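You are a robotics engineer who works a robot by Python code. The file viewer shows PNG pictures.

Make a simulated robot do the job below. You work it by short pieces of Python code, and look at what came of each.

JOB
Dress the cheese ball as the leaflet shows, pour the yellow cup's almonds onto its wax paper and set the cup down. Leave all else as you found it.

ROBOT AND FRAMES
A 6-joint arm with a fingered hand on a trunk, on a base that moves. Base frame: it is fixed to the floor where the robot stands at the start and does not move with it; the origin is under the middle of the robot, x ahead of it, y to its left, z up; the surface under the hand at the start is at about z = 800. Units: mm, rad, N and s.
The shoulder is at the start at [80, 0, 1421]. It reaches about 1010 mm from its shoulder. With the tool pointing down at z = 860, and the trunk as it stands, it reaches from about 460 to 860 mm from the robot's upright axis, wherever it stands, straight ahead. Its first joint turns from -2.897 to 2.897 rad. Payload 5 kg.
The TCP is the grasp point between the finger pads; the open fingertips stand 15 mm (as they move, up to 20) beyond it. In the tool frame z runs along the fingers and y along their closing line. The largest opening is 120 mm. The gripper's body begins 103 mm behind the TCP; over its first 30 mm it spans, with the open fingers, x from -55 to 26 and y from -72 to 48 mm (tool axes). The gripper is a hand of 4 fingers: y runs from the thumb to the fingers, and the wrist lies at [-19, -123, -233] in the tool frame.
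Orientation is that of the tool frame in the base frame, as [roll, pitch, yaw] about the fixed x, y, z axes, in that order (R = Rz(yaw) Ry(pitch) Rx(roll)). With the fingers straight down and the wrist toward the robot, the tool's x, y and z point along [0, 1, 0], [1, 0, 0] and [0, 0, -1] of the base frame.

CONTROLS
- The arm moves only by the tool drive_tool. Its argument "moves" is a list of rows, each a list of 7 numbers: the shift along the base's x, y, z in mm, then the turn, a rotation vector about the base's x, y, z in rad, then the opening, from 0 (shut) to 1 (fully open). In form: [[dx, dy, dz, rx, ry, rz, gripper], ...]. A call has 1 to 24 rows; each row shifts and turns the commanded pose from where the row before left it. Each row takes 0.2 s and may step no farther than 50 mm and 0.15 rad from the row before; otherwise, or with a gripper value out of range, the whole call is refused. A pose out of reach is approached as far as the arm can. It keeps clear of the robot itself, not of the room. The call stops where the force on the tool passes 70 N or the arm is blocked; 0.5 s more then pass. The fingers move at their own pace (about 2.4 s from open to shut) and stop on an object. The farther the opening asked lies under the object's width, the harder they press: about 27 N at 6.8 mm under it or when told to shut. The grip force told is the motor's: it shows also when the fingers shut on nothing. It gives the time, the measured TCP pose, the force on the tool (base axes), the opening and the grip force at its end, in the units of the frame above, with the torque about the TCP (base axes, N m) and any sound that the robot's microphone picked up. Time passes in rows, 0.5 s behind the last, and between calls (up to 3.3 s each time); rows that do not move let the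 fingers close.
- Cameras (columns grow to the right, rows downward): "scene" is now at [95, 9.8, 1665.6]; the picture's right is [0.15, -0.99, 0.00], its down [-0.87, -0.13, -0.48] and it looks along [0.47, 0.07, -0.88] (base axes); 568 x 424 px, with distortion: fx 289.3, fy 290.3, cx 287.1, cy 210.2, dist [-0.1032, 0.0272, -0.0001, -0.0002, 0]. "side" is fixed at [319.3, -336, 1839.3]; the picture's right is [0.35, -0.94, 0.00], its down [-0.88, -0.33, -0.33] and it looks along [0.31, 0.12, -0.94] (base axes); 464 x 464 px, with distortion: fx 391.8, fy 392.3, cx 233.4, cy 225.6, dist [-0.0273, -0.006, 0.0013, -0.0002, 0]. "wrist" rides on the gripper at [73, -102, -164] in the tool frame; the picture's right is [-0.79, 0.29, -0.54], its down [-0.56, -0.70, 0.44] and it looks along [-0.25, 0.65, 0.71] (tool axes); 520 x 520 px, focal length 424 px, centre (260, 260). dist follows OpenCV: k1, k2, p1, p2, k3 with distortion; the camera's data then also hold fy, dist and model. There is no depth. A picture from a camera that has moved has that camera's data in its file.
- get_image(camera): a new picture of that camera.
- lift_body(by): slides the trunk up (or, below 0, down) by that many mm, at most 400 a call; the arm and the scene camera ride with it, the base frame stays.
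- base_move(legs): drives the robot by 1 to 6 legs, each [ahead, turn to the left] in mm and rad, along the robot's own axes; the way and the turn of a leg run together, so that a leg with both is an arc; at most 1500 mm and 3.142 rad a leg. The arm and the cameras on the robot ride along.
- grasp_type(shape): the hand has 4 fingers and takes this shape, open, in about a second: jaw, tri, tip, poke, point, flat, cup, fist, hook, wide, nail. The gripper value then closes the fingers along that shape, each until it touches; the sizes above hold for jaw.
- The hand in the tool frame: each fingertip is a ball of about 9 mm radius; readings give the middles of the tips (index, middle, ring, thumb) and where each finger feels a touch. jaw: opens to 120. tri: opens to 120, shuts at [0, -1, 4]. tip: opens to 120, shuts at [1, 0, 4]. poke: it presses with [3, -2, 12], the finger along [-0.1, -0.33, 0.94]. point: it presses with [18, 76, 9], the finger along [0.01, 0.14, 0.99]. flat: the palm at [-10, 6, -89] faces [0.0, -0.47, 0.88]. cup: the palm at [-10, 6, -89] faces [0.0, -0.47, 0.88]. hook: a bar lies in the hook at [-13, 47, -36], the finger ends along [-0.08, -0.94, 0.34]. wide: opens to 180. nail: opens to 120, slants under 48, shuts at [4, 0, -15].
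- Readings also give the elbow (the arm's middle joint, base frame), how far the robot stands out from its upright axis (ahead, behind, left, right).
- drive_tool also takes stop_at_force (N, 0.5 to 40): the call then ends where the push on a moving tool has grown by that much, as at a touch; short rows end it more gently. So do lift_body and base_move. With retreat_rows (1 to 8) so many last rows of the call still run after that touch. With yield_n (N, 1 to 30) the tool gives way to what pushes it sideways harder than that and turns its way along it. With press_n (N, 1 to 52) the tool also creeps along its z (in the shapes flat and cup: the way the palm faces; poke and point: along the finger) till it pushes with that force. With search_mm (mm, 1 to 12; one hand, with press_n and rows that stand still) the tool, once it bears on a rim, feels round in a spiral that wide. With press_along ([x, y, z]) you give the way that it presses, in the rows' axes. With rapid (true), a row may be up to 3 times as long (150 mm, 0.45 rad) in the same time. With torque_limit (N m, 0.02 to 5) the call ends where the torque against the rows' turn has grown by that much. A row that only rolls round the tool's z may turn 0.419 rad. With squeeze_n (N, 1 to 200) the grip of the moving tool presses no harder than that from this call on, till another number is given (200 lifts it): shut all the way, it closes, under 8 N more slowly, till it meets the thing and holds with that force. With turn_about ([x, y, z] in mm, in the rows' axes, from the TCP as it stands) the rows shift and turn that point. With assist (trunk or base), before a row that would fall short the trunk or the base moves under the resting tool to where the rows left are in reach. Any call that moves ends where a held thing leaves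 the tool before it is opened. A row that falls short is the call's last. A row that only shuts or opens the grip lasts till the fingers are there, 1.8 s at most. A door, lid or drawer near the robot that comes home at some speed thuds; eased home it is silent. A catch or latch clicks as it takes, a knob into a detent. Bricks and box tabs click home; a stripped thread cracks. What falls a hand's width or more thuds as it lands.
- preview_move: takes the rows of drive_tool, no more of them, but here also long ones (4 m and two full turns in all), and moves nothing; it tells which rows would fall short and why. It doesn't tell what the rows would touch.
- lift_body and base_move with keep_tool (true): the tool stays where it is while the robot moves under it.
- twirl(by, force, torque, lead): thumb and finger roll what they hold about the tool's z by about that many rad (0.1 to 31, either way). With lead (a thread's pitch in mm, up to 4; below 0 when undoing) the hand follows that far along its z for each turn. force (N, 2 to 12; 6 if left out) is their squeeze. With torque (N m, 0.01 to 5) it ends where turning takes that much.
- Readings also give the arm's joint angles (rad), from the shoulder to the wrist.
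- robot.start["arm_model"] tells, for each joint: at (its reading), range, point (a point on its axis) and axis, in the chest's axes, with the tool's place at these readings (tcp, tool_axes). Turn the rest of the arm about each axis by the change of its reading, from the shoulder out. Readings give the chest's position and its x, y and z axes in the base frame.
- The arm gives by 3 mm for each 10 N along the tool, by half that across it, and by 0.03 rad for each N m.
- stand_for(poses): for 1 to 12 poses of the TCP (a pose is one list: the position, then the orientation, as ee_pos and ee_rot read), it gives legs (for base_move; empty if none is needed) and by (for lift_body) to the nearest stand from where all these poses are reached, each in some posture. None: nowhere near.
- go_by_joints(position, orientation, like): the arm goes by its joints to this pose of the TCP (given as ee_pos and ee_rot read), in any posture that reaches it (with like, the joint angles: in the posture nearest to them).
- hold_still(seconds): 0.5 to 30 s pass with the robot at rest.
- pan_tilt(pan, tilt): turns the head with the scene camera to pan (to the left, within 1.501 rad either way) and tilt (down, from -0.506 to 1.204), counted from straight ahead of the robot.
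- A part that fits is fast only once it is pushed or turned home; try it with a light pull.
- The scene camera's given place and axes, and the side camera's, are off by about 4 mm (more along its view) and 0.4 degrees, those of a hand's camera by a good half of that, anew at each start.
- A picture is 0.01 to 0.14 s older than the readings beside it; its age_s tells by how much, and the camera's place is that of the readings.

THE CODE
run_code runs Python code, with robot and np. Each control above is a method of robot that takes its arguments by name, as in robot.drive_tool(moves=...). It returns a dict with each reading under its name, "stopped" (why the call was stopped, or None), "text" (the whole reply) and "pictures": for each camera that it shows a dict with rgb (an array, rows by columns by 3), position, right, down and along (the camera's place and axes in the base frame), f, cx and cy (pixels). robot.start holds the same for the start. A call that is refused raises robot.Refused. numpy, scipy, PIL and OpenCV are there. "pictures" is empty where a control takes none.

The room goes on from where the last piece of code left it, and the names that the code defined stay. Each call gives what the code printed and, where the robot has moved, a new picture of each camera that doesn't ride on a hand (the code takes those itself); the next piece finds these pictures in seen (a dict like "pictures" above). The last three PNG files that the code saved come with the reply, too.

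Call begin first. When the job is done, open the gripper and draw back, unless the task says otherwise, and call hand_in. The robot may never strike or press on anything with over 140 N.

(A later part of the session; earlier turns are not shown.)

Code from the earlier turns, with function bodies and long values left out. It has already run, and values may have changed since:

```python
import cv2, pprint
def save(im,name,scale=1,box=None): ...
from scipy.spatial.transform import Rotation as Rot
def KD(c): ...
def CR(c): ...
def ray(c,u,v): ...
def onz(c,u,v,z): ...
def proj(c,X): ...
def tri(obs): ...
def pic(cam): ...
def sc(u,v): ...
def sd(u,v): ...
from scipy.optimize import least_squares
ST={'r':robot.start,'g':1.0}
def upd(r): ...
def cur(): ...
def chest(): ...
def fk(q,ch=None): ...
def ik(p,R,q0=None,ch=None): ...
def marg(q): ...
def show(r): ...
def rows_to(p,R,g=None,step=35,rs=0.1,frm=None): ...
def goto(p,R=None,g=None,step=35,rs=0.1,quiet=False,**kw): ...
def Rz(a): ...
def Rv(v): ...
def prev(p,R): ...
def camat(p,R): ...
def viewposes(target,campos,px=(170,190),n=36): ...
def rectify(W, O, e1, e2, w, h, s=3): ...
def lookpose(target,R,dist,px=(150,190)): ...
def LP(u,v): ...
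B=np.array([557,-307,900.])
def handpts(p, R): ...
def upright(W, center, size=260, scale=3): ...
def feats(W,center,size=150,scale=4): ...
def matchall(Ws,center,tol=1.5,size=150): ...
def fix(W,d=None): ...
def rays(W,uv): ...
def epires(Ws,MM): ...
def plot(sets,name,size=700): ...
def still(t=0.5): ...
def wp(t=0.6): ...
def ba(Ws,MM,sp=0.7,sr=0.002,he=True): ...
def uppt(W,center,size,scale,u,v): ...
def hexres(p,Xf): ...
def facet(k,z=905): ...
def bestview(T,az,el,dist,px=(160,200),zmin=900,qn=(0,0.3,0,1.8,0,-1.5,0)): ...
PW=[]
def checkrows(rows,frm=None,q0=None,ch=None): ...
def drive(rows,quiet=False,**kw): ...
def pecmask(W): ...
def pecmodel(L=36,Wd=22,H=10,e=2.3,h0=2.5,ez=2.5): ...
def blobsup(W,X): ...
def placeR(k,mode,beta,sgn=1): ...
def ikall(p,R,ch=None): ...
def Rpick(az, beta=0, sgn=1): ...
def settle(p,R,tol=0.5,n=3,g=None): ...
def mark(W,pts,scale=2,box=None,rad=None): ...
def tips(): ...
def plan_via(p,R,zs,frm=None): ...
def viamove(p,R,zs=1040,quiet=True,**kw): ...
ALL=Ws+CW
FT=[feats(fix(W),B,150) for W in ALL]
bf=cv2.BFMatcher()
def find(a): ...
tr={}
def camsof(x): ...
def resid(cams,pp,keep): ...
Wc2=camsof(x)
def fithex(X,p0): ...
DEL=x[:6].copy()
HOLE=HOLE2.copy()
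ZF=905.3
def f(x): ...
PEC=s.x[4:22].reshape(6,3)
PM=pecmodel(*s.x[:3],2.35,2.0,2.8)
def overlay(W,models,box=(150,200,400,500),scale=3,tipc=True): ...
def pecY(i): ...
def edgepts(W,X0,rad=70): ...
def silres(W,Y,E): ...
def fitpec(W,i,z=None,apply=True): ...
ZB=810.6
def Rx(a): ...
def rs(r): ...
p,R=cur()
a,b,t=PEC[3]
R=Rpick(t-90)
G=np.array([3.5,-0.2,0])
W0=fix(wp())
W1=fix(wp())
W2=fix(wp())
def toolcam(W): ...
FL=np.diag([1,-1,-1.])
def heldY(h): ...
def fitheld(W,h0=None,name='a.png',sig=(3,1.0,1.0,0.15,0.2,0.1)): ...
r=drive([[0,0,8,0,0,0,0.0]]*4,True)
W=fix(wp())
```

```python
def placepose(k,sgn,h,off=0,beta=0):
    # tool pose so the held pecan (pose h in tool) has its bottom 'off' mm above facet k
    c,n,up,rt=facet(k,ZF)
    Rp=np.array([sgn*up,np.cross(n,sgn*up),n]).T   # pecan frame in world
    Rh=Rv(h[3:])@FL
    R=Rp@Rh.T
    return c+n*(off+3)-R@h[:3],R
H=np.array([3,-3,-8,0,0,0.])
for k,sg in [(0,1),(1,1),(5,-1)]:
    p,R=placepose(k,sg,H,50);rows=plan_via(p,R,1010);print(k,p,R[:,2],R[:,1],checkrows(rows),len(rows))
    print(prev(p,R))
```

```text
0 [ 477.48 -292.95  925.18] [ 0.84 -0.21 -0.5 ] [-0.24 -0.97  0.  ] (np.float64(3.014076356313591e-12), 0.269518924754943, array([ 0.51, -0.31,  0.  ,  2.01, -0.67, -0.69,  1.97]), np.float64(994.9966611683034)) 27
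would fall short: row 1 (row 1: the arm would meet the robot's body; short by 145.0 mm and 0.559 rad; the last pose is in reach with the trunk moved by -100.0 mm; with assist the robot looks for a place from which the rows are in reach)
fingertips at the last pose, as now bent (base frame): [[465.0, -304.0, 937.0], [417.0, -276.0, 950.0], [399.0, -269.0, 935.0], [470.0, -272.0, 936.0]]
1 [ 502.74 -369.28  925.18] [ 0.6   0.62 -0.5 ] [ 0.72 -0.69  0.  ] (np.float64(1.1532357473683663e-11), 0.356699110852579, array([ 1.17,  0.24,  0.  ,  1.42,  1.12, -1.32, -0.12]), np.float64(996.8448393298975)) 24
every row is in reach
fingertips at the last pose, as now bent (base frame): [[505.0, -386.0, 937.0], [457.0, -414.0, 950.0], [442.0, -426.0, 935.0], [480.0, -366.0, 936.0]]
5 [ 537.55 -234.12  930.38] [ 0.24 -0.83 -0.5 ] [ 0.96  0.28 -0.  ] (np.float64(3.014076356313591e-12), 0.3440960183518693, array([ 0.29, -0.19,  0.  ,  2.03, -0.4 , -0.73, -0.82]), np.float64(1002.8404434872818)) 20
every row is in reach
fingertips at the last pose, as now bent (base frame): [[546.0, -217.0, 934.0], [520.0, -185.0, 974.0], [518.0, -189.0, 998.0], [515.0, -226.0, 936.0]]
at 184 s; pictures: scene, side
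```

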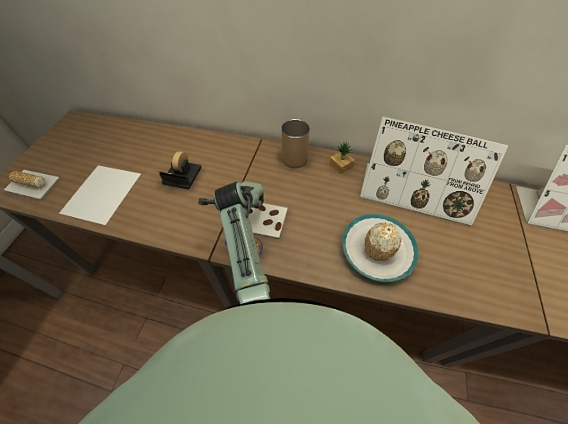

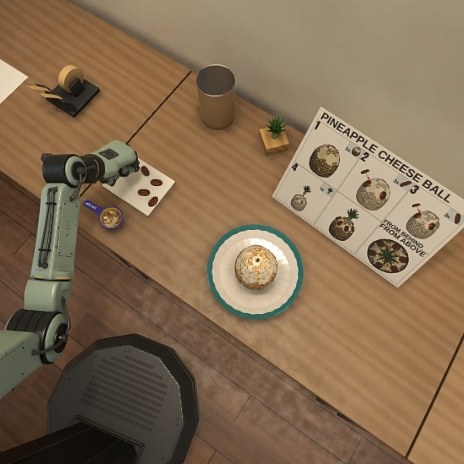

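```python
def plan_via(p,R,zs,frm=None,step=25,rs_=0.07):
    p0,R0=frm if frm else cur();z=max(zs,p0[2],p[2])
    rows=rows_to([p0[0],p0[1],z],R0,step=step,rs=rs_,frm=(p0,R0))
    rows+=rows_to([p[0],p[1],z],R,step=step,rs=rs_,frm=(np.array([p0[0],p0[1],z]),R0))
    rows+=rows_to(p,R,step=step,rs=rs_,frm=(np.array([p[0],p[1],z]),R))
    return rows
p,R=placepose(1,1,H,50)
r=viamove(p,R,zs=1010);rs(r)
print(settle(p,R))
W=fix(wp());rs(ST['r'])
def ballmarks(W,k,box=(100,150,420,500),scale=3,extra=[]):
    im=overlay(W,extra,box,scale,False)
    def pl(P,col):
        uv=(proj(W,P)-box[:2]+0.5)*scale-0.5;cv2.polylines(im,[np.round(uv).astype(np.int32)],True,col,1)
    th=np.linspace(0,2*np.pi,30)[:,None]
    pl(HOLE+5.5*(np.cos(th)*[1,0,0]+np.sin(th)*[0,1,0]),(255,0,0))
    c,n,up,rt=facet(k,ZF);pl(c+10*np.cos(th)*rt+17.5*np.sin(th)*up,(0,0,255))
    return im
save(ballmarks(W,1,(40,150,420,520),2.5),'b.png')
H=fitheld(W)
```

```text
pos [501.6, -369.8, 924.7] F [-0.3, 0.5, 0.1] None open 10.7 gf 4.9 tips [5.5, 12.6, -14.2] [3.0, -19.3, -15.9] touch [[0.2, 6.5, -7.0], None, None, [-1.9, -12.0, -5.8]] None 
[-0.14 -1.62  0.92]
  pos [502.6, -370.9, 926.2] F [0.2, -0.4, 0.7] [-0.35, -0.07, -0.09] open 10.7 gf 4.6 tips [5.5, 12.6, -14.2] [3.7, -19.6, -16.0] touch [[-0.4, 7.1, -6.4], None, None, [-1.0, -12.2, -5.6]] None 
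held [ 5.05 -4.28 -7.31] [ -8.54 -20.66   2.91] n 100 sd 0.51
at 194 s; pictures: scene, side, b.png, a.png
```

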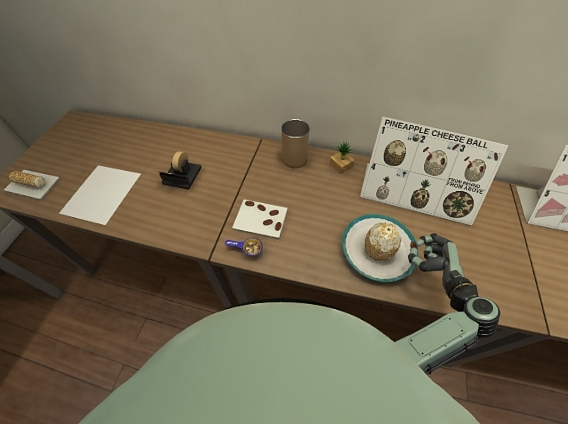

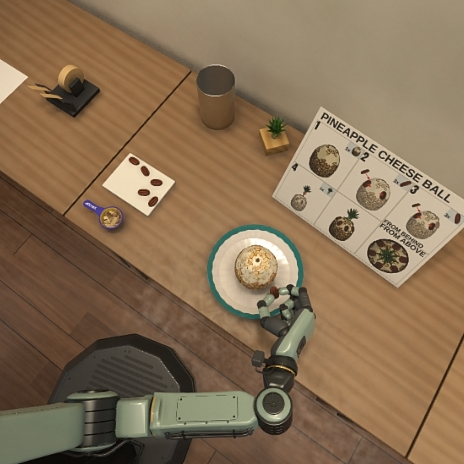

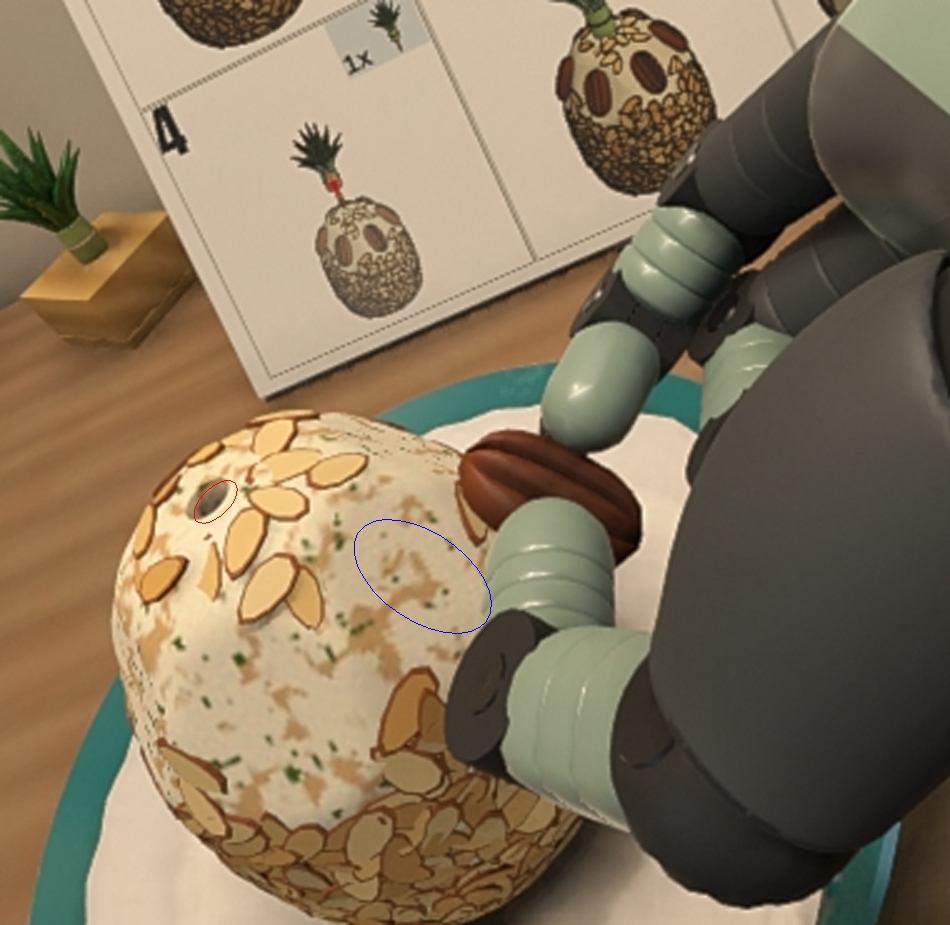

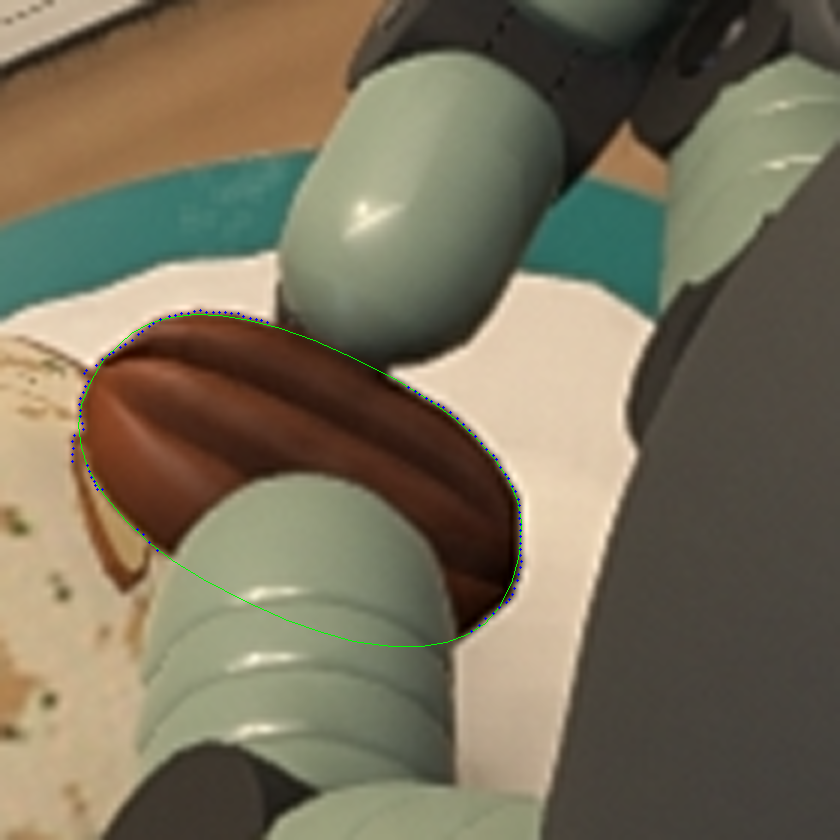

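```python
def pecmodel2(L,Wd,Hh,e,h0,ez,ex,bt):
    P=[]
    for t in np.linspace(0,2*np.pi,48,endpoint=False):
        c,s=np.cos(t),np.sin(t);x=np.sign(c)*abs(c)**(2/e)*L/2;y=np.sign(s)*abs(s)**(2/e)*Wd/2
        P.append([x*bt,y*bt,0]);P.append([x*(1+2*bt)/3*1.01,y*(1+2*bt)/3*1.01,h0*0.25])
        for ph in np.linspace(0,np.pi/2,8):
            kk=max(np.cos(ph),1e-6);P.append([x*kk**(2/ex),y*kk**(2/ez),h0+(Hh-h0)*max(np.sin(ph),1e-6)**(2/ez)])
    return np.array(P)
P1=np.array([[744.52,134.75,78.24],[725.73,90.06,52.19],[703.21,43.56,106.27],[679.28,133.23,63.69],[661.85,64.46,107.48],[645.28,27.52,-16.81]])
EP=[[edgepts(fix(W_),[a,b,815])[::2] for W_ in PW] for a,b,_ in P1]
def f(x):
    M=pecmodel2(*x[:8]);res=[];Wx=[fix(W_,DEL+np.r_[0,0,x[35+j],x[27+2*j:29+2*j]/1000,0]) for j,W_ in enumerate(PW)]
    for i in range(6):
        a,b,t=x[9+3*i:12+3*i];Y=M@Rz(np.radians(t)).T+[a,b,x[8]]
        for j,W_ in enumerate(Wx): res.append(silres(W_,Y,EP[i][j]))
    return np.r_[np.concatenate(res),x[27:]/1.0,(x[4]-2.5),(x[7]-0.92)*10]
s=least_squares(f,np.r_[35.5,20.5,9.5,2.35,2.5,2.8,2.8,0.92,810.6,np.ravel(P1),np.zeros(12)],loss='soft_l1',f_scale=0.5,max_nfev=25)
print(s.x[:9],s.x[27:],np.std(s.fun));print(s.x[9:27].reshape(6,3))
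PM=pecmodel2(*s.x[:8])
H=fitheld(W)
W1['tool']; fitheld(W1,name='b.png')
```

```text
[ 34.76  19.82   8.23   2.45   0.84   3.52   2.74   0.99 811.69] [ 0.41  2.02 -3.27  0.31  0.13 -5.79  1.66  0.22 -0.54  0.47  1.03 -0.32] 0.316531518630564
[[744.4  134.87  78.64]
 [725.87  90.21  52.59]
 [703.34  43.64 105.44]
 [679.39 133.29  64.28]
 [661.97  64.54 107.03]
 [645.53  27.67 -16.76]]
held [ 4.74 -4.09 -7.85] [  1.71 -11.15  -1.38] n 100 sd 0.48
held [ 2.04 -2.99 -8.16] [8.71 3.54 2.25] n 29 sd 0.33
at 194 s; pictures: a.png, b.png
```

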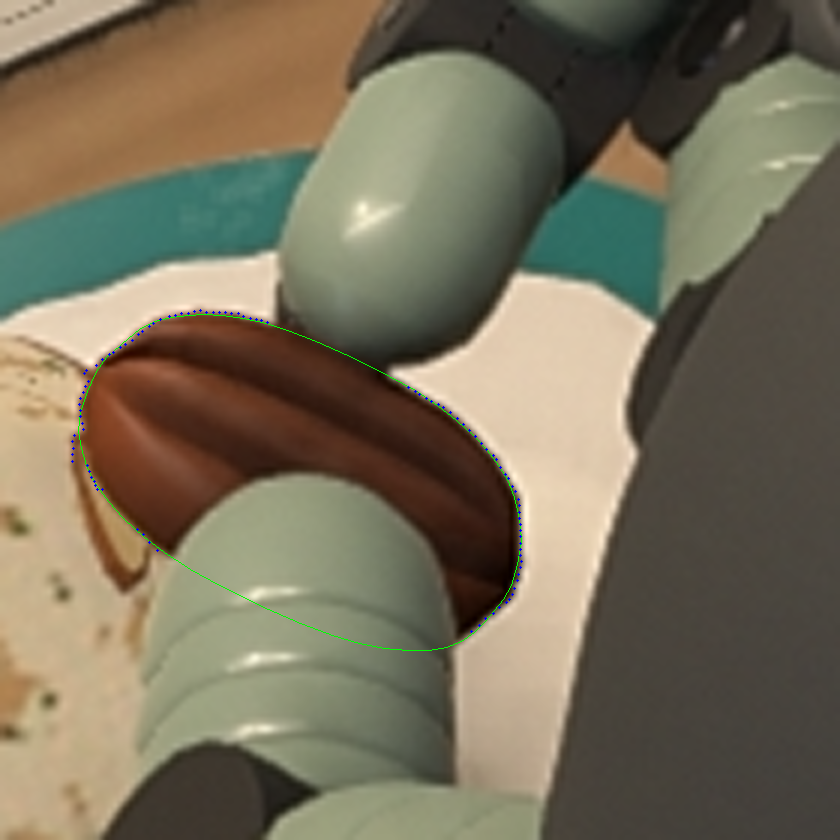

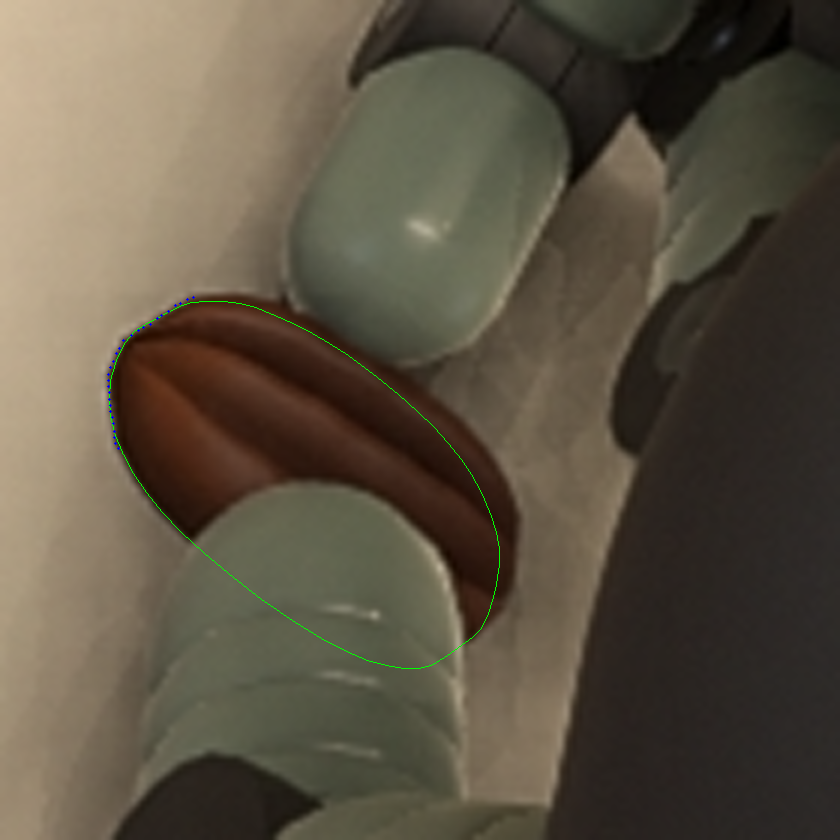

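```python
DBX=[];DBD=[]
for t in tr.values():
    v=[a for a,b in t]
    if len(set(v))==len(v) and len(v)>=3:
        X_,e=tri([(Wc2[a],*FT[a][0][b]) for a,b in t])
        cs=np.array([Wc2[a]['position'] for a in v])
        if max(e)<0.5 and np.linalg.norm(X_-B)<75 and np.ptp(cs,axis=0).max()>60:
            for a,b in t: DBX.append(X_);DBD.append(FT[a][1][b])
def hexhit(W,uv):
    d=rays(W,uv);o=W['position'];best=np.full(len(d),-1e9);kk=np.zeros(len(d),int)
    for k in range(6):
        c,n,up,rt=facet(k,ZF);dn=d@n;t=np.where(dn<0,((c-o)@n)/np.minimum(dn,-1e-6),-1e9)
        kk=np.where(t>best,k,kk);best=np.maximum(best,t)
    X_=o+d*best[:,None];ok=np.zeros(len(d),bool)
    for k in range(6):
        c,n,up,rt=facet(k,ZF);ok|=(kk==k)&(np.abs((X_-c)@rt)<17-0.2*((X_-c)@up))&(np.abs((X_-c)@up)<21)&(-(d@n)>0.4)
    return X_,ok
for a in range(5):
    X_,ok=hexhit(Wc2[a],FT[a][0]);DBX+=list(X_[ok]);DBD+=list(FT[a][1][ok])
DBX=np.array(DBX);DBD=np.array(DBD,np.float32);print(len(DBX))
def locate(W,verbose=True):
    uv,de=feats(W,B,150)
    ms=bf.match(de,DBD);ms=[m for m in ms if m.distance<260]
    A=np.array([uv[m.queryIdx] for m in ms]);X_=DBX[[m.trainIdx for m in ms]]
    e=A-proj(W,X_);k=np.linalg.norm(e,axis=1)<25
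    if k.sum()<5: print('locate: few',k.sum());return None
    e0=np.median(e[k],axis=0);k=np.linalg.norm(e-e0,axis=1)<3.5
    A=A[k];X_=X_[k]
    s=least_squares(lambda x:np.r_[(proj(W,(X_-B)@Rv(x[3:]).T+B+x[:3])-A).ravel()/0.6,x[:3]/2.0,x[3:]/0.01],np.zeros(6),loss='soft_l1')
    if verbose: print('locate',k.sum(),s.x[:3],np.degrees(s.x[3:]),'res',round(np.median(np.abs(s.fun[:-6]))*0.6,2))
    return s.x[:3]
OFF=locate(W)
H=np.array([4.3,-3.6,-8,0,0,0.])
p,R=placepose(1,1,H,12)
goto(p+OFF,R,step=10,quiet=True);print(settle(p+OFF,R))
W=fix(wp());OFF=locate(W);SREF=pic('side')
c,n,up,rt=facet(1,ZF)
def rel(k):
    c,n,up,rt=facet(k,ZF);p,R=cur();d=p+R@H[:3]-c-OFF;return np.array([d@rt,d@up,d@n-3])
print('rel',rel(1))
save(ballmarks(W,1,(100,200,400,480),3),'b.png')
```

```text
7768
locate 437 [-0.96  0.52  2.56] [-0.05 -0.11 -0.08] res 0.13
[ 0.45 -1.11  0.57]
locate 274 [-0.51  0.15 -0.11] [ 0.01  0.05 -0.09] res 0.15
rel [ 0.32  2.51 14.08]
at 197 s; pictures: scene, side, b.png
```

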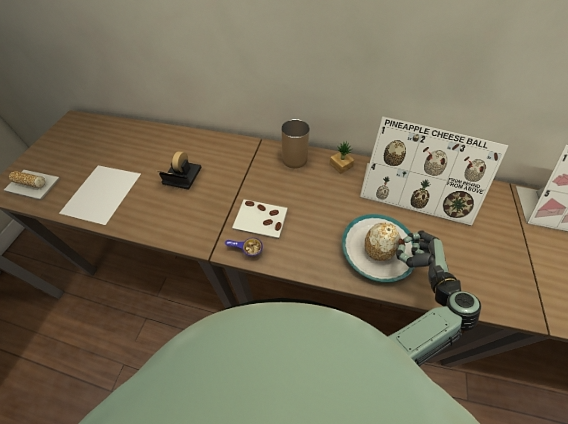

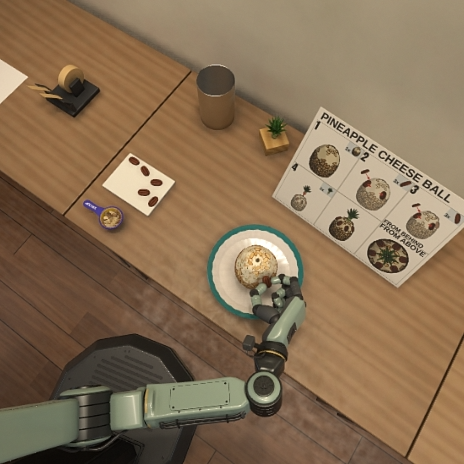

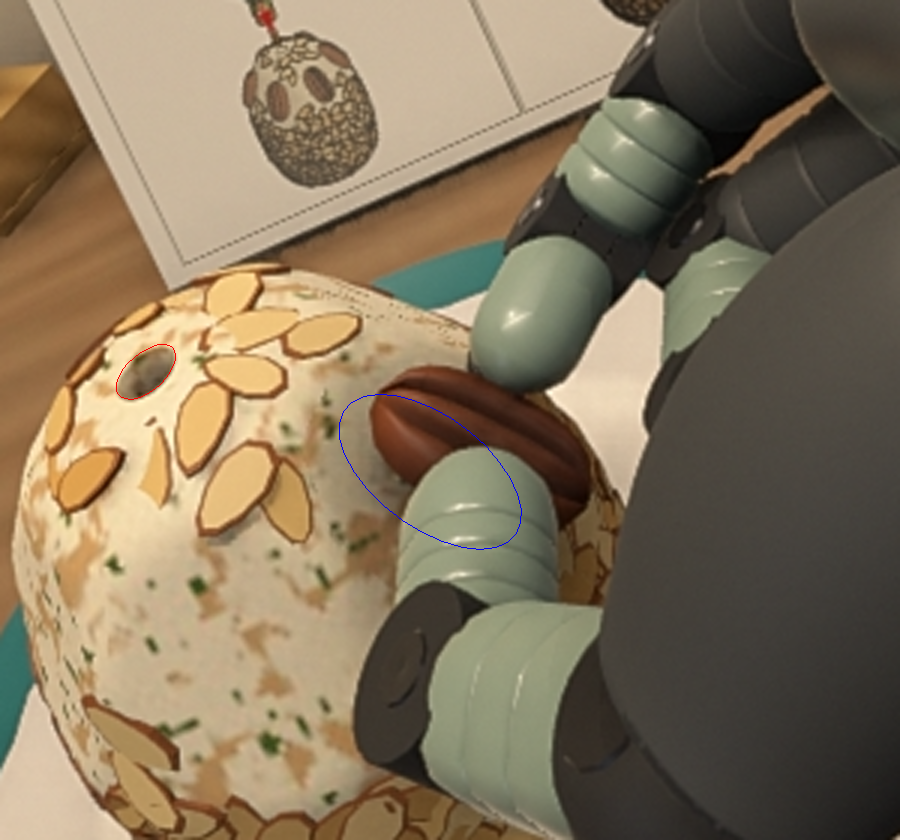

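```python
def relmove(k,d,step=1.5,tail=0,**kw):
    c,n,up,rt=facet(k,ZF);v=d[0]*rt+d[1]*up+d[2]*n;m=max(1,int(np.ceil(np.linalg.norm(v)/step)))
    return drive([[*map(float,v/m),0,0,0,ST['g']]]*m+[[0,0,0,0,0,0,ST['g']]]*tail,True,**kw)
def look(k,name=None,box=(170,230,370,450),scale=3.5):
    global OFF
    W=fix(wp());o=locate(W)
    if o is not None: OFF=o
    c,n,up,rt=facet(k,ZF);F=np.array(ST['r']['mean force'])
    print('rel',rel(k),'F(rt,up,n)',np.array([F@rt,F@up,F@n]));rs(ST['r'])
    Wo=dict(W);Wo['position']=W['position']-OFF
    im=ballmarks(Wo,k,box,scale)
    if name: save(im,name)
    return W,im
d=rel(1);relmove(1,[-d[0],-d[1],5-d[2]])
W,im0=look(1)
d=rel(1);r=relmove(1,[-d[0],-d[1],0]);
r=relmove(1,[0,0,-9],step=0.6,stop_at_force=2.0);rs(r)
W,im1=look(1)
save(np.hstack([im0,im1]),'a.png')
```

```text
locate 289 [-0.21  0.29  1.89] [-0.03  0.08 -0.11] res 0.17
rel [-0.43 -3.08  5.03] F(rt,up,n) [0.02 0.24 0.42]
  pos [528.1, -342.6, 900.8] F [-0.9, -0.2, -1.0] [-0.16, -0.19, 0.42] open 10.7 gf 5.5 tips [5.5, 12.6, -14.2] [3.7, -19.6, -16.0] touch [[0.4, 6.9, -6.7], None, None, [-1.3, -12.5, -5.7]] None 
pos [533.8, -338.9, 901.7] rot [-3.137, -1.046, 0.8] F [-0.2, -0.4, -0.3] M [-0.01, -0.01, -0.02] open 11.1 gf 5.1 q [1.077, 0.202, 0.0, 1.403, 1.114, -1.216, -0.129] stop stopped in row 9: the force on the tool changed by as much as was asked; the commanded pose now lies on the row's line, as far along as the tool got
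    {'touch': [[-0.4, 6.3, -6.9], None, None, [-0.8, -12.0, -7.1]], "joints allow a turn about the tool's z of": [1.92, -1.047], 'stopped in row 9': "the force on the tool changed by as much as was asked; the commanded pose now lies on the row's line, as far along as the tool got"}
  pos [533.8, -338.9, 901.7] F [-0.2, -0.4, -0.3] None open 11.1 gf 5.1 tips [5.4, 13.0, -14.8] [3.7, -19.6, -16.0] touch [[-0.4, 6.3, -6.9], None, None, [-0.8, -12.0, -7.1]] None stopped in row 9: the force on the tool 
locate 263 [ 0.01  0.21 -0.04] [0.06 0.   0.03] res 0.17
rel [0.99 2.67 0.73] F(rt,up,n) [-0.24 -0.06  0.44]
  pos [533.9, -338.9, 901.7] F [0.3, -0.1, 0.2] [-0.46, -0.13, 0.17] open 11.1 gf 5.2 tips [5.4, 13.0, -14.8] [3.7, -19.6, -16.0] touch [[-0.7, 6.2, -7.6], None, None, [-1.7, -12.8, -7.1]] None
at 203 s; pictures: scene, side, a.png
```

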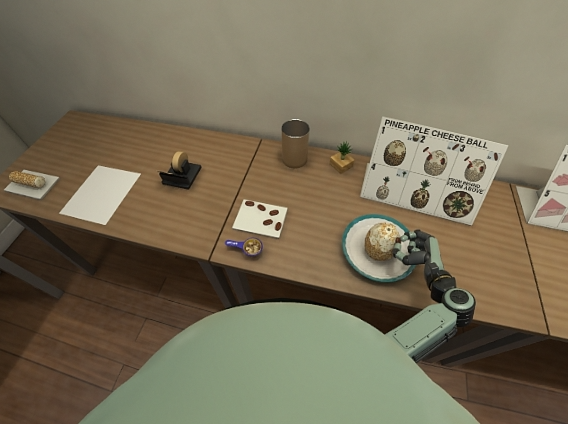

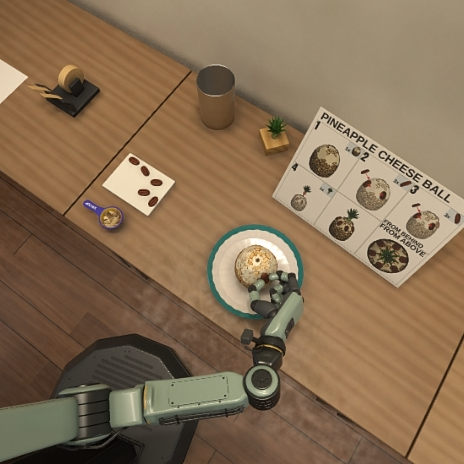

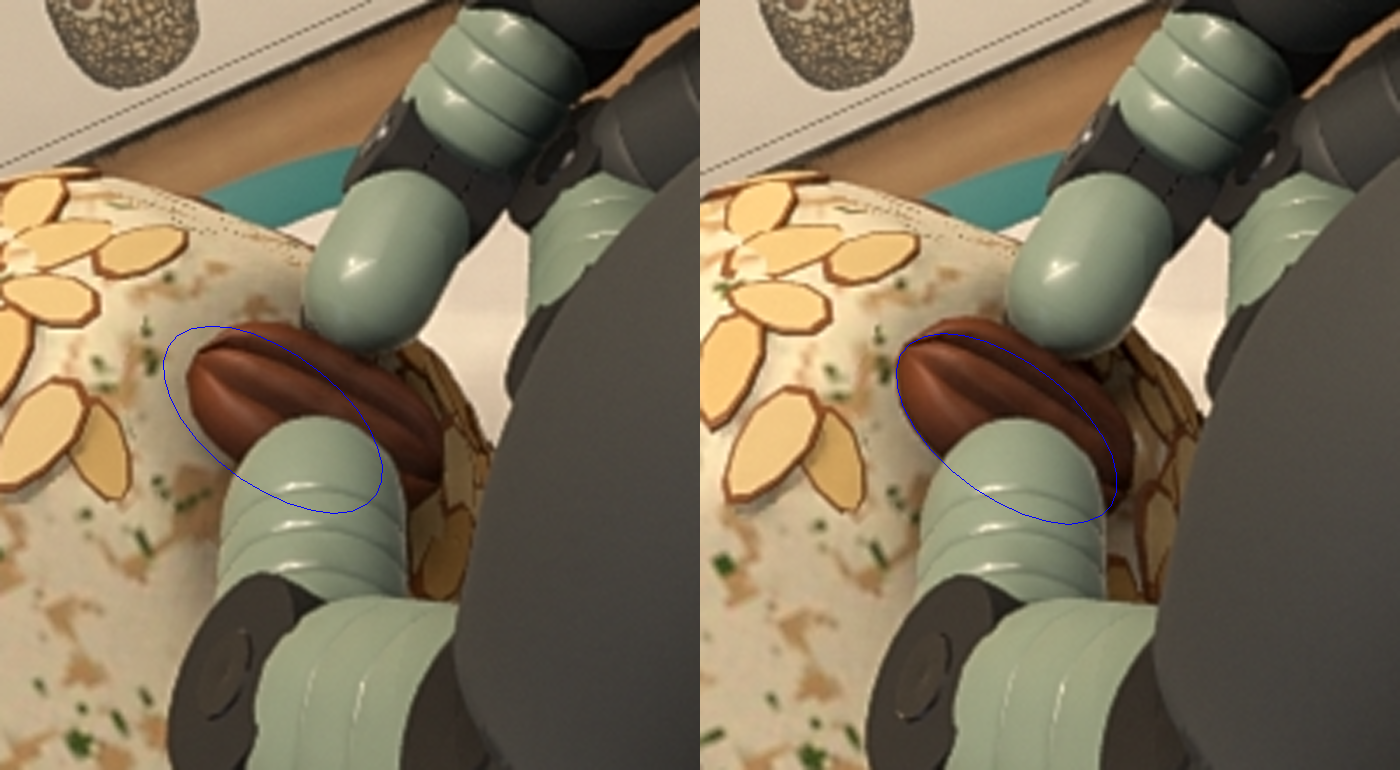

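```python
relmove(1,[-0.3,-1.0,0.3])
W,im0=look(1)
```

```text
locate 251 [0.21 0.19 0.26] [ 0.04 -0.11  0.09] res 0.17
rel [-0.26  1.14  1.37] F(rt,up,n) [-0.42  0.11  0.14]
  pos [532.3, -339.0, 901.0] F [0.6, -0.2, 0.3] [-0.35, 0.24, 0.17] open 11.0 gf 5.3 tips [5.4, 13.0, -14.8] [3.7, -19.6, -16.0] touch [[0.1, 5.7, -7.0], None, None, [-1.0, -11.8, -6.3]] None
at 204 s; pictures: scene, side
```

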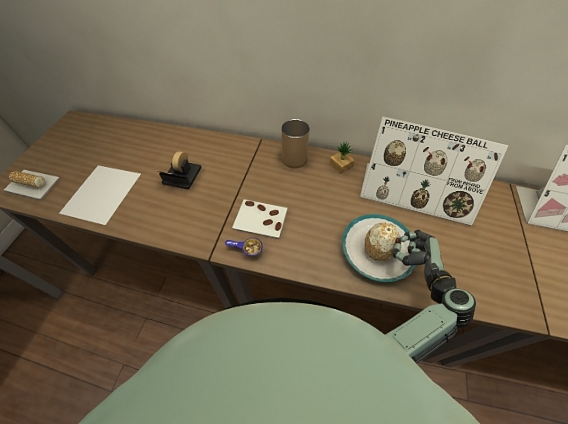

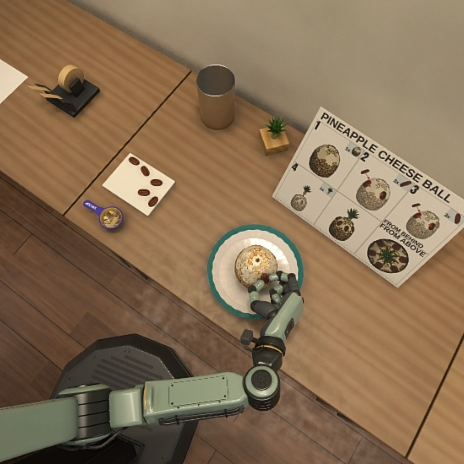

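```python
ims=[]
for i in range(4):
    r=relmove(1,[0,0,-1.2],step=0.6)
    W,im=look(1);ims.append(im)
    c,n,up,rt=facet(1,ZF)
    if np.array(ST['r']['mean force'])@n>4.5: break
save(np.hstack([ims[0],ims[-1]]),'a.png')
```

```text
locate 256 [ 0.16 -0.27 -0.07] [ 0.09  0.04 -0.07] res 0.19
rel [-0.7   3.2  -0.73] F(rt,up,n) [ 0.3  -0.08  1.83]
  pos [533.9, -337.1, 901.4] F [-0.5, -0.8, 0.8] [-0.91, -1.38, 0.84] open 11.2 gf 5.1 tips [5.4, 13.0, -14.8] [2.5, -20.0, -15.8] touch [[-0.8, 5.7, -6.6], None, None, [-1.3, -11.5, -6.8]] None 
locate 267 [ 0.21 -0.27 -0.05] [ 0.04  0.05 -0.11] res 0.21
rel [-0.61  3.14 -0.89] F(rt,up,n) [-0.07  0.43  3.24]
  pos [534.1, -337.1, 901.3] F [-1.1, -1.2, 2.4] [-1.85, -1.82, 1.99] open 11.2 gf 5.4 tips [5.4, 13.0, -14.8] [3.9, -18.1, -16.3] touch [[-0.1, 6.2, -7.7], None, None, [-1.4, -13.5, -6.5]] None 
locate 249 [1.17 1.5  0.38] [ 0.   -0.03  0.06] res 0.19
rel [ 0.07  0.9  -0.26] F(rt,up,n) [-0.32  0.12  3.92]
  pos [534.4, -337.0, 900.1] F [-2.1, -2.7, 2.7] [-2.54, -2.19, 2.06] open 11.4 gf 5.0 tips [5.4, 13.0, -14.8] [3.9, -19.6, -16.0] touch [[0.1, 5.9, -8.0], None, None, [-1.3, -13.4, -7.1]] None 
locate 241 [1.88 1.14 0.44] [-0.07 -0.01 -0.01] res 0.2
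rel [-1.34  0.43  1.27] F(rt,up,n) [-0.28  1.2   5.46]
  pos [533.0, -337.5, 900.5] F [-3.1, -2.3, 3.2] [-3.06, -2.78, 3.77] open 11.7 gf 4.8 tips [5.4, 13.0, -14.8] [3.9, -19.7, -16.9] touch [[0.7, 6.2, -7.4], None, None, [-0.1, -13.1, -7.4]] None
at 209 s; pictures: scene, side, a.png
```

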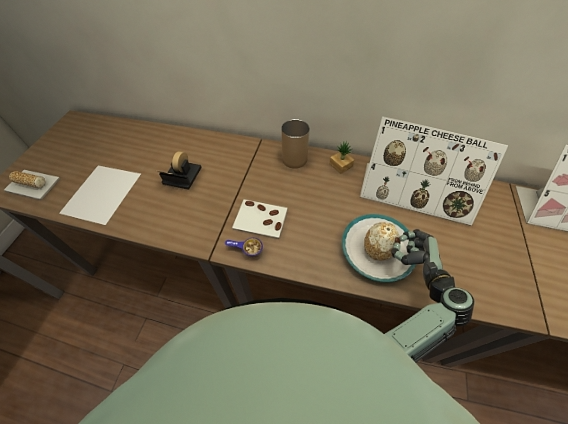

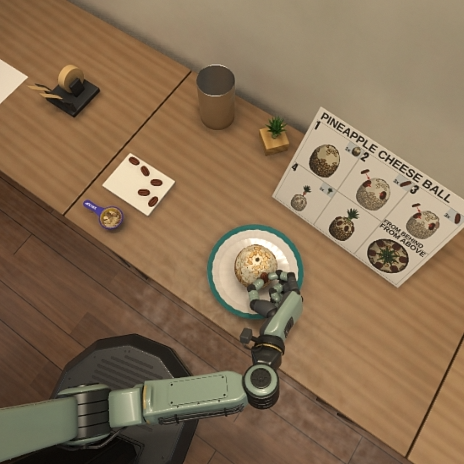

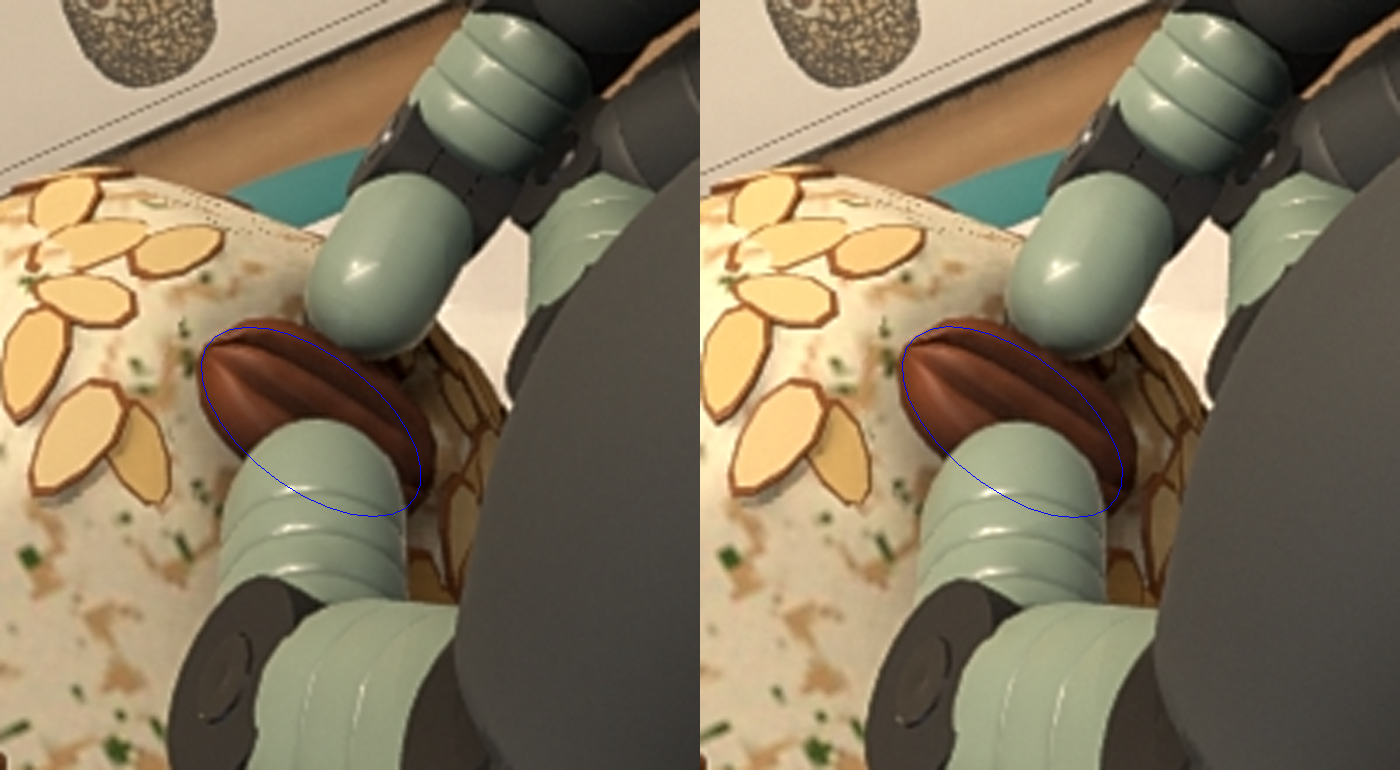

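```python
cs=[];rsv=[]
for W_ in ALL+PW+[W0,W1,W2,W]:
    Wr=W_.get('raw',W_);p,R=W_['tool'];cs.append(R.T@(Wr['position']-p));rsv.append(Rot.from_matrix(CR(Wr)@R))
cs=np.array(cs);print(cs.mean(0),cs.std(0))
Rm=Rot.concatenate(rsv).mean();print(Rm.as_matrix(),np.std([(r_*Rm.inv()).as_rotvec() for r_ in rsv],axis=0)*1000)
CAMP=cs.mean(0);CAMR=Rm.as_matrix()
def camtool(W):
    Wr=W.get('raw',W);R=Rot.from_matrix(CR(Wr).T@CAMR).as_matrix();return np.array(Wr['position'])-R@CAMP,R
def wp(t=0.6):
    still(t); W=pic('wrist'); W['tool']=camtool(W); ST['W']=W; return W
def rel(k):
    c,n,up,rt=facet(k,ZF);p,R=ST['W']['tool'];d=p+R@H[:3]-c-OFF;return np.array([d@rt,d@up,d@n-3])
W,im=look(1);H=fitheld(W);print(rel(1),W['tool'][0])
```

```text
[  73.31 -101.95 -164.28] [0.79 1.   1.04]
[[-0.79  0.29 -0.54]
 [-0.56 -0.7   0.44]
 [-0.25  0.65  0.71]] [1.08 1.54 1.3 ]
locate 246 [1.9  1.14 0.41] [-0.06  0.01  0.02] res 0.19
rel [-0.27  1.57 -0.74] F(rt,up,n) [-0.03  1.31  5.45]
  pos [533.0, -337.5, 900.5] F [-3.2, -2.1, 3.6] [-2.84, -2.91, 3.86] open 11.7 gf 5.4 tips [5.4, 13.0, -14.8] [3.9, -19.7, -16.9] touch [[-0.5, 5.5, -7.9], None, None, [-0.1, -13.3, -7.7]] None 
held [  4.15  -2.9  -13.27] [-57.95 -16.77 -29.78] n 56 sd 0.89
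[0.42 1.42 4.53] [ 535.4  -336.58  900.46]
at 210 s; pictures: scene, side, a.png
```

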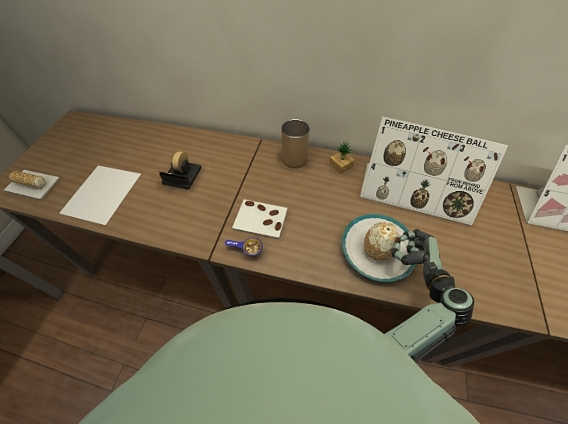

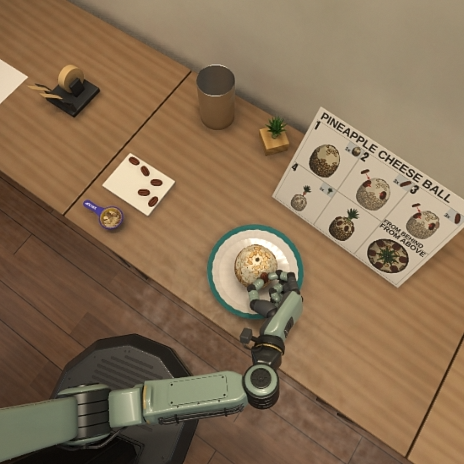

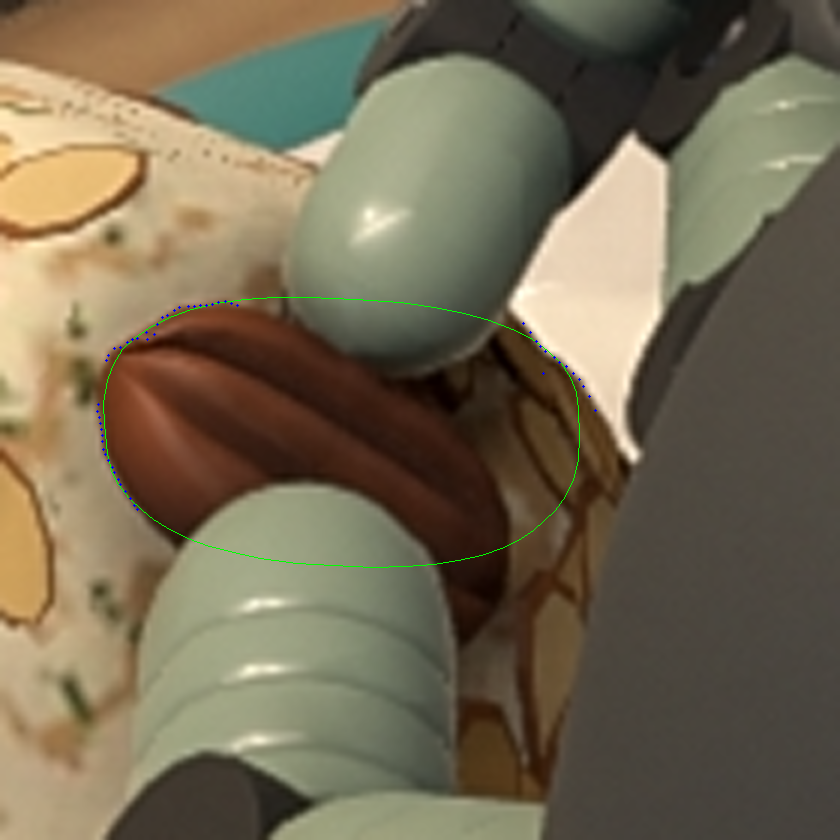

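```python
H=np.array([4.3,-3.6,-8,0,0,0.])
def Fn(k):
    c,n,up,rt=facet(k,ZF);return np.array(ST['r']['mean force'])@n
ims=[]
for i in range(6):
    r=relmove(1,[0,0,1.2],step=0.6)
    W,im=look(1);ims.append(im)
    if Fn(1)<-0.9 or r['stopped']: break
save(np.hstack([ims[0],ims[-1]]),'a.png')
```

```text
locate 252 [1.66 1.06 0.38] [-0.05  0.08 -0.13] res 0.18
rel [-0.4   1.51 -0.72] F(rt,up,n) [0.75 1.44 2.91]
  pos [532.7, -337.5, 900.5] F [-0.8, -1.3, 2.4] [-0.71, -1.82, 2.7] open 11.6 gf 5.5 tips [5.4, 13.0, -14.8] [3.9, -19.7, -16.9] touch [[-0.2, 5.8, -8.3], None, None, [-0.7, -13.2, -7.0]] None 
locate 252 [0.51 1.6  0.29] [ 0.1  -0.   -0.16] res 0.19
rel [-0.57  1.14 -0.53] F(rt,up,n) [1.5  2.57 0.79]
  pos [533.4, -337.6, 900.4] F [1.8, -0.6, 2.7] [1.5, -0.61, 2.62] open 11.2 gf 5.0 tips [5.4, 13.0, -14.8] [3.3, -19.9, -16.3] touch [[0.0, 5.5, -7.8], None, None, [-1.0, -12.7, -6.4]] None 
locate 266 [0.42 1.49 0.3 ] [ 0.09 -0.08 -0.35] res 0.18
rel [-0.94  1.16 -0.23] F(rt,up,n) [ 1.6   1.97 -0.13]
  pos [532.9, -337.6, 900.5] F [2.1, -0.7, 1.5] [1.91, -0.32, 1.64] open 11.0 gf 5.0 tips [5.4, 13.0, -14.8] [3.0, -19.3, -16.5] touch [[-0.3, 5.9, -6.9], None, None, [-1.1, -12.2, -6.9]] None 
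locate 273 [ 1.7  -1.29  0.98] [-0.06 -0.06 -0.44] res 0.16
rel [-1.27  0.72  1.57] F(rt,up,n) [ 0.42 -0.12 -0.03]
  pos [531.6, -338.0, 900.4] F [0.4, -0.5, -0.8] [0.28, -0.31, -0.12] open 11.0 gf 4.4 tips [5.4, 13.0, -14.8] [3.0, -19.3, -16.5] touch [[-0.6, 5.8, -6.8], None, None, [-1.4, -11.6, -6.6]] None 
locate 271 [ 0.42  0.46 -0.11] [-0.01  0.17 -0.41] res 0.17
rel [-0.41  1.21  2.73] F(rt,up,n) [-0.13  0.18 -0.2 ]
  pos [532.9, -339.5, 901.7] F [-0.4, 0.5, 0.8] [0.09, 0.28, 0.05] open 11.0 gf 4.5 tips [5.4, 13.0, -14.8] [3.0, -19.3, -16.5] touch [[0.3, 5.7, -6.9], None, None, [-1.6, -11.9, -6.7]] None 
locate 271 [ 1.81  0.49 -0.35] [-0.06  0.01 -0.39] res 0.18
rel [-0.24  0.97  4.35] F(rt,up,n) [0.16 0.07 0.39]
  pos [531.1, -340.7, 902.5] F [0.3, 0.4, 0.1] [-0.09, -0.33, 0.25] open 11.0 gf 5.0 tips [5.4, 13.0, -14.8] [3.0, -19.3, -16.5] touch [[0.7, 6.2, -6.8], None, None, [-2.5, -12.8, -6.7]] None
at 217 s; pictures: scene, side, a.png
```

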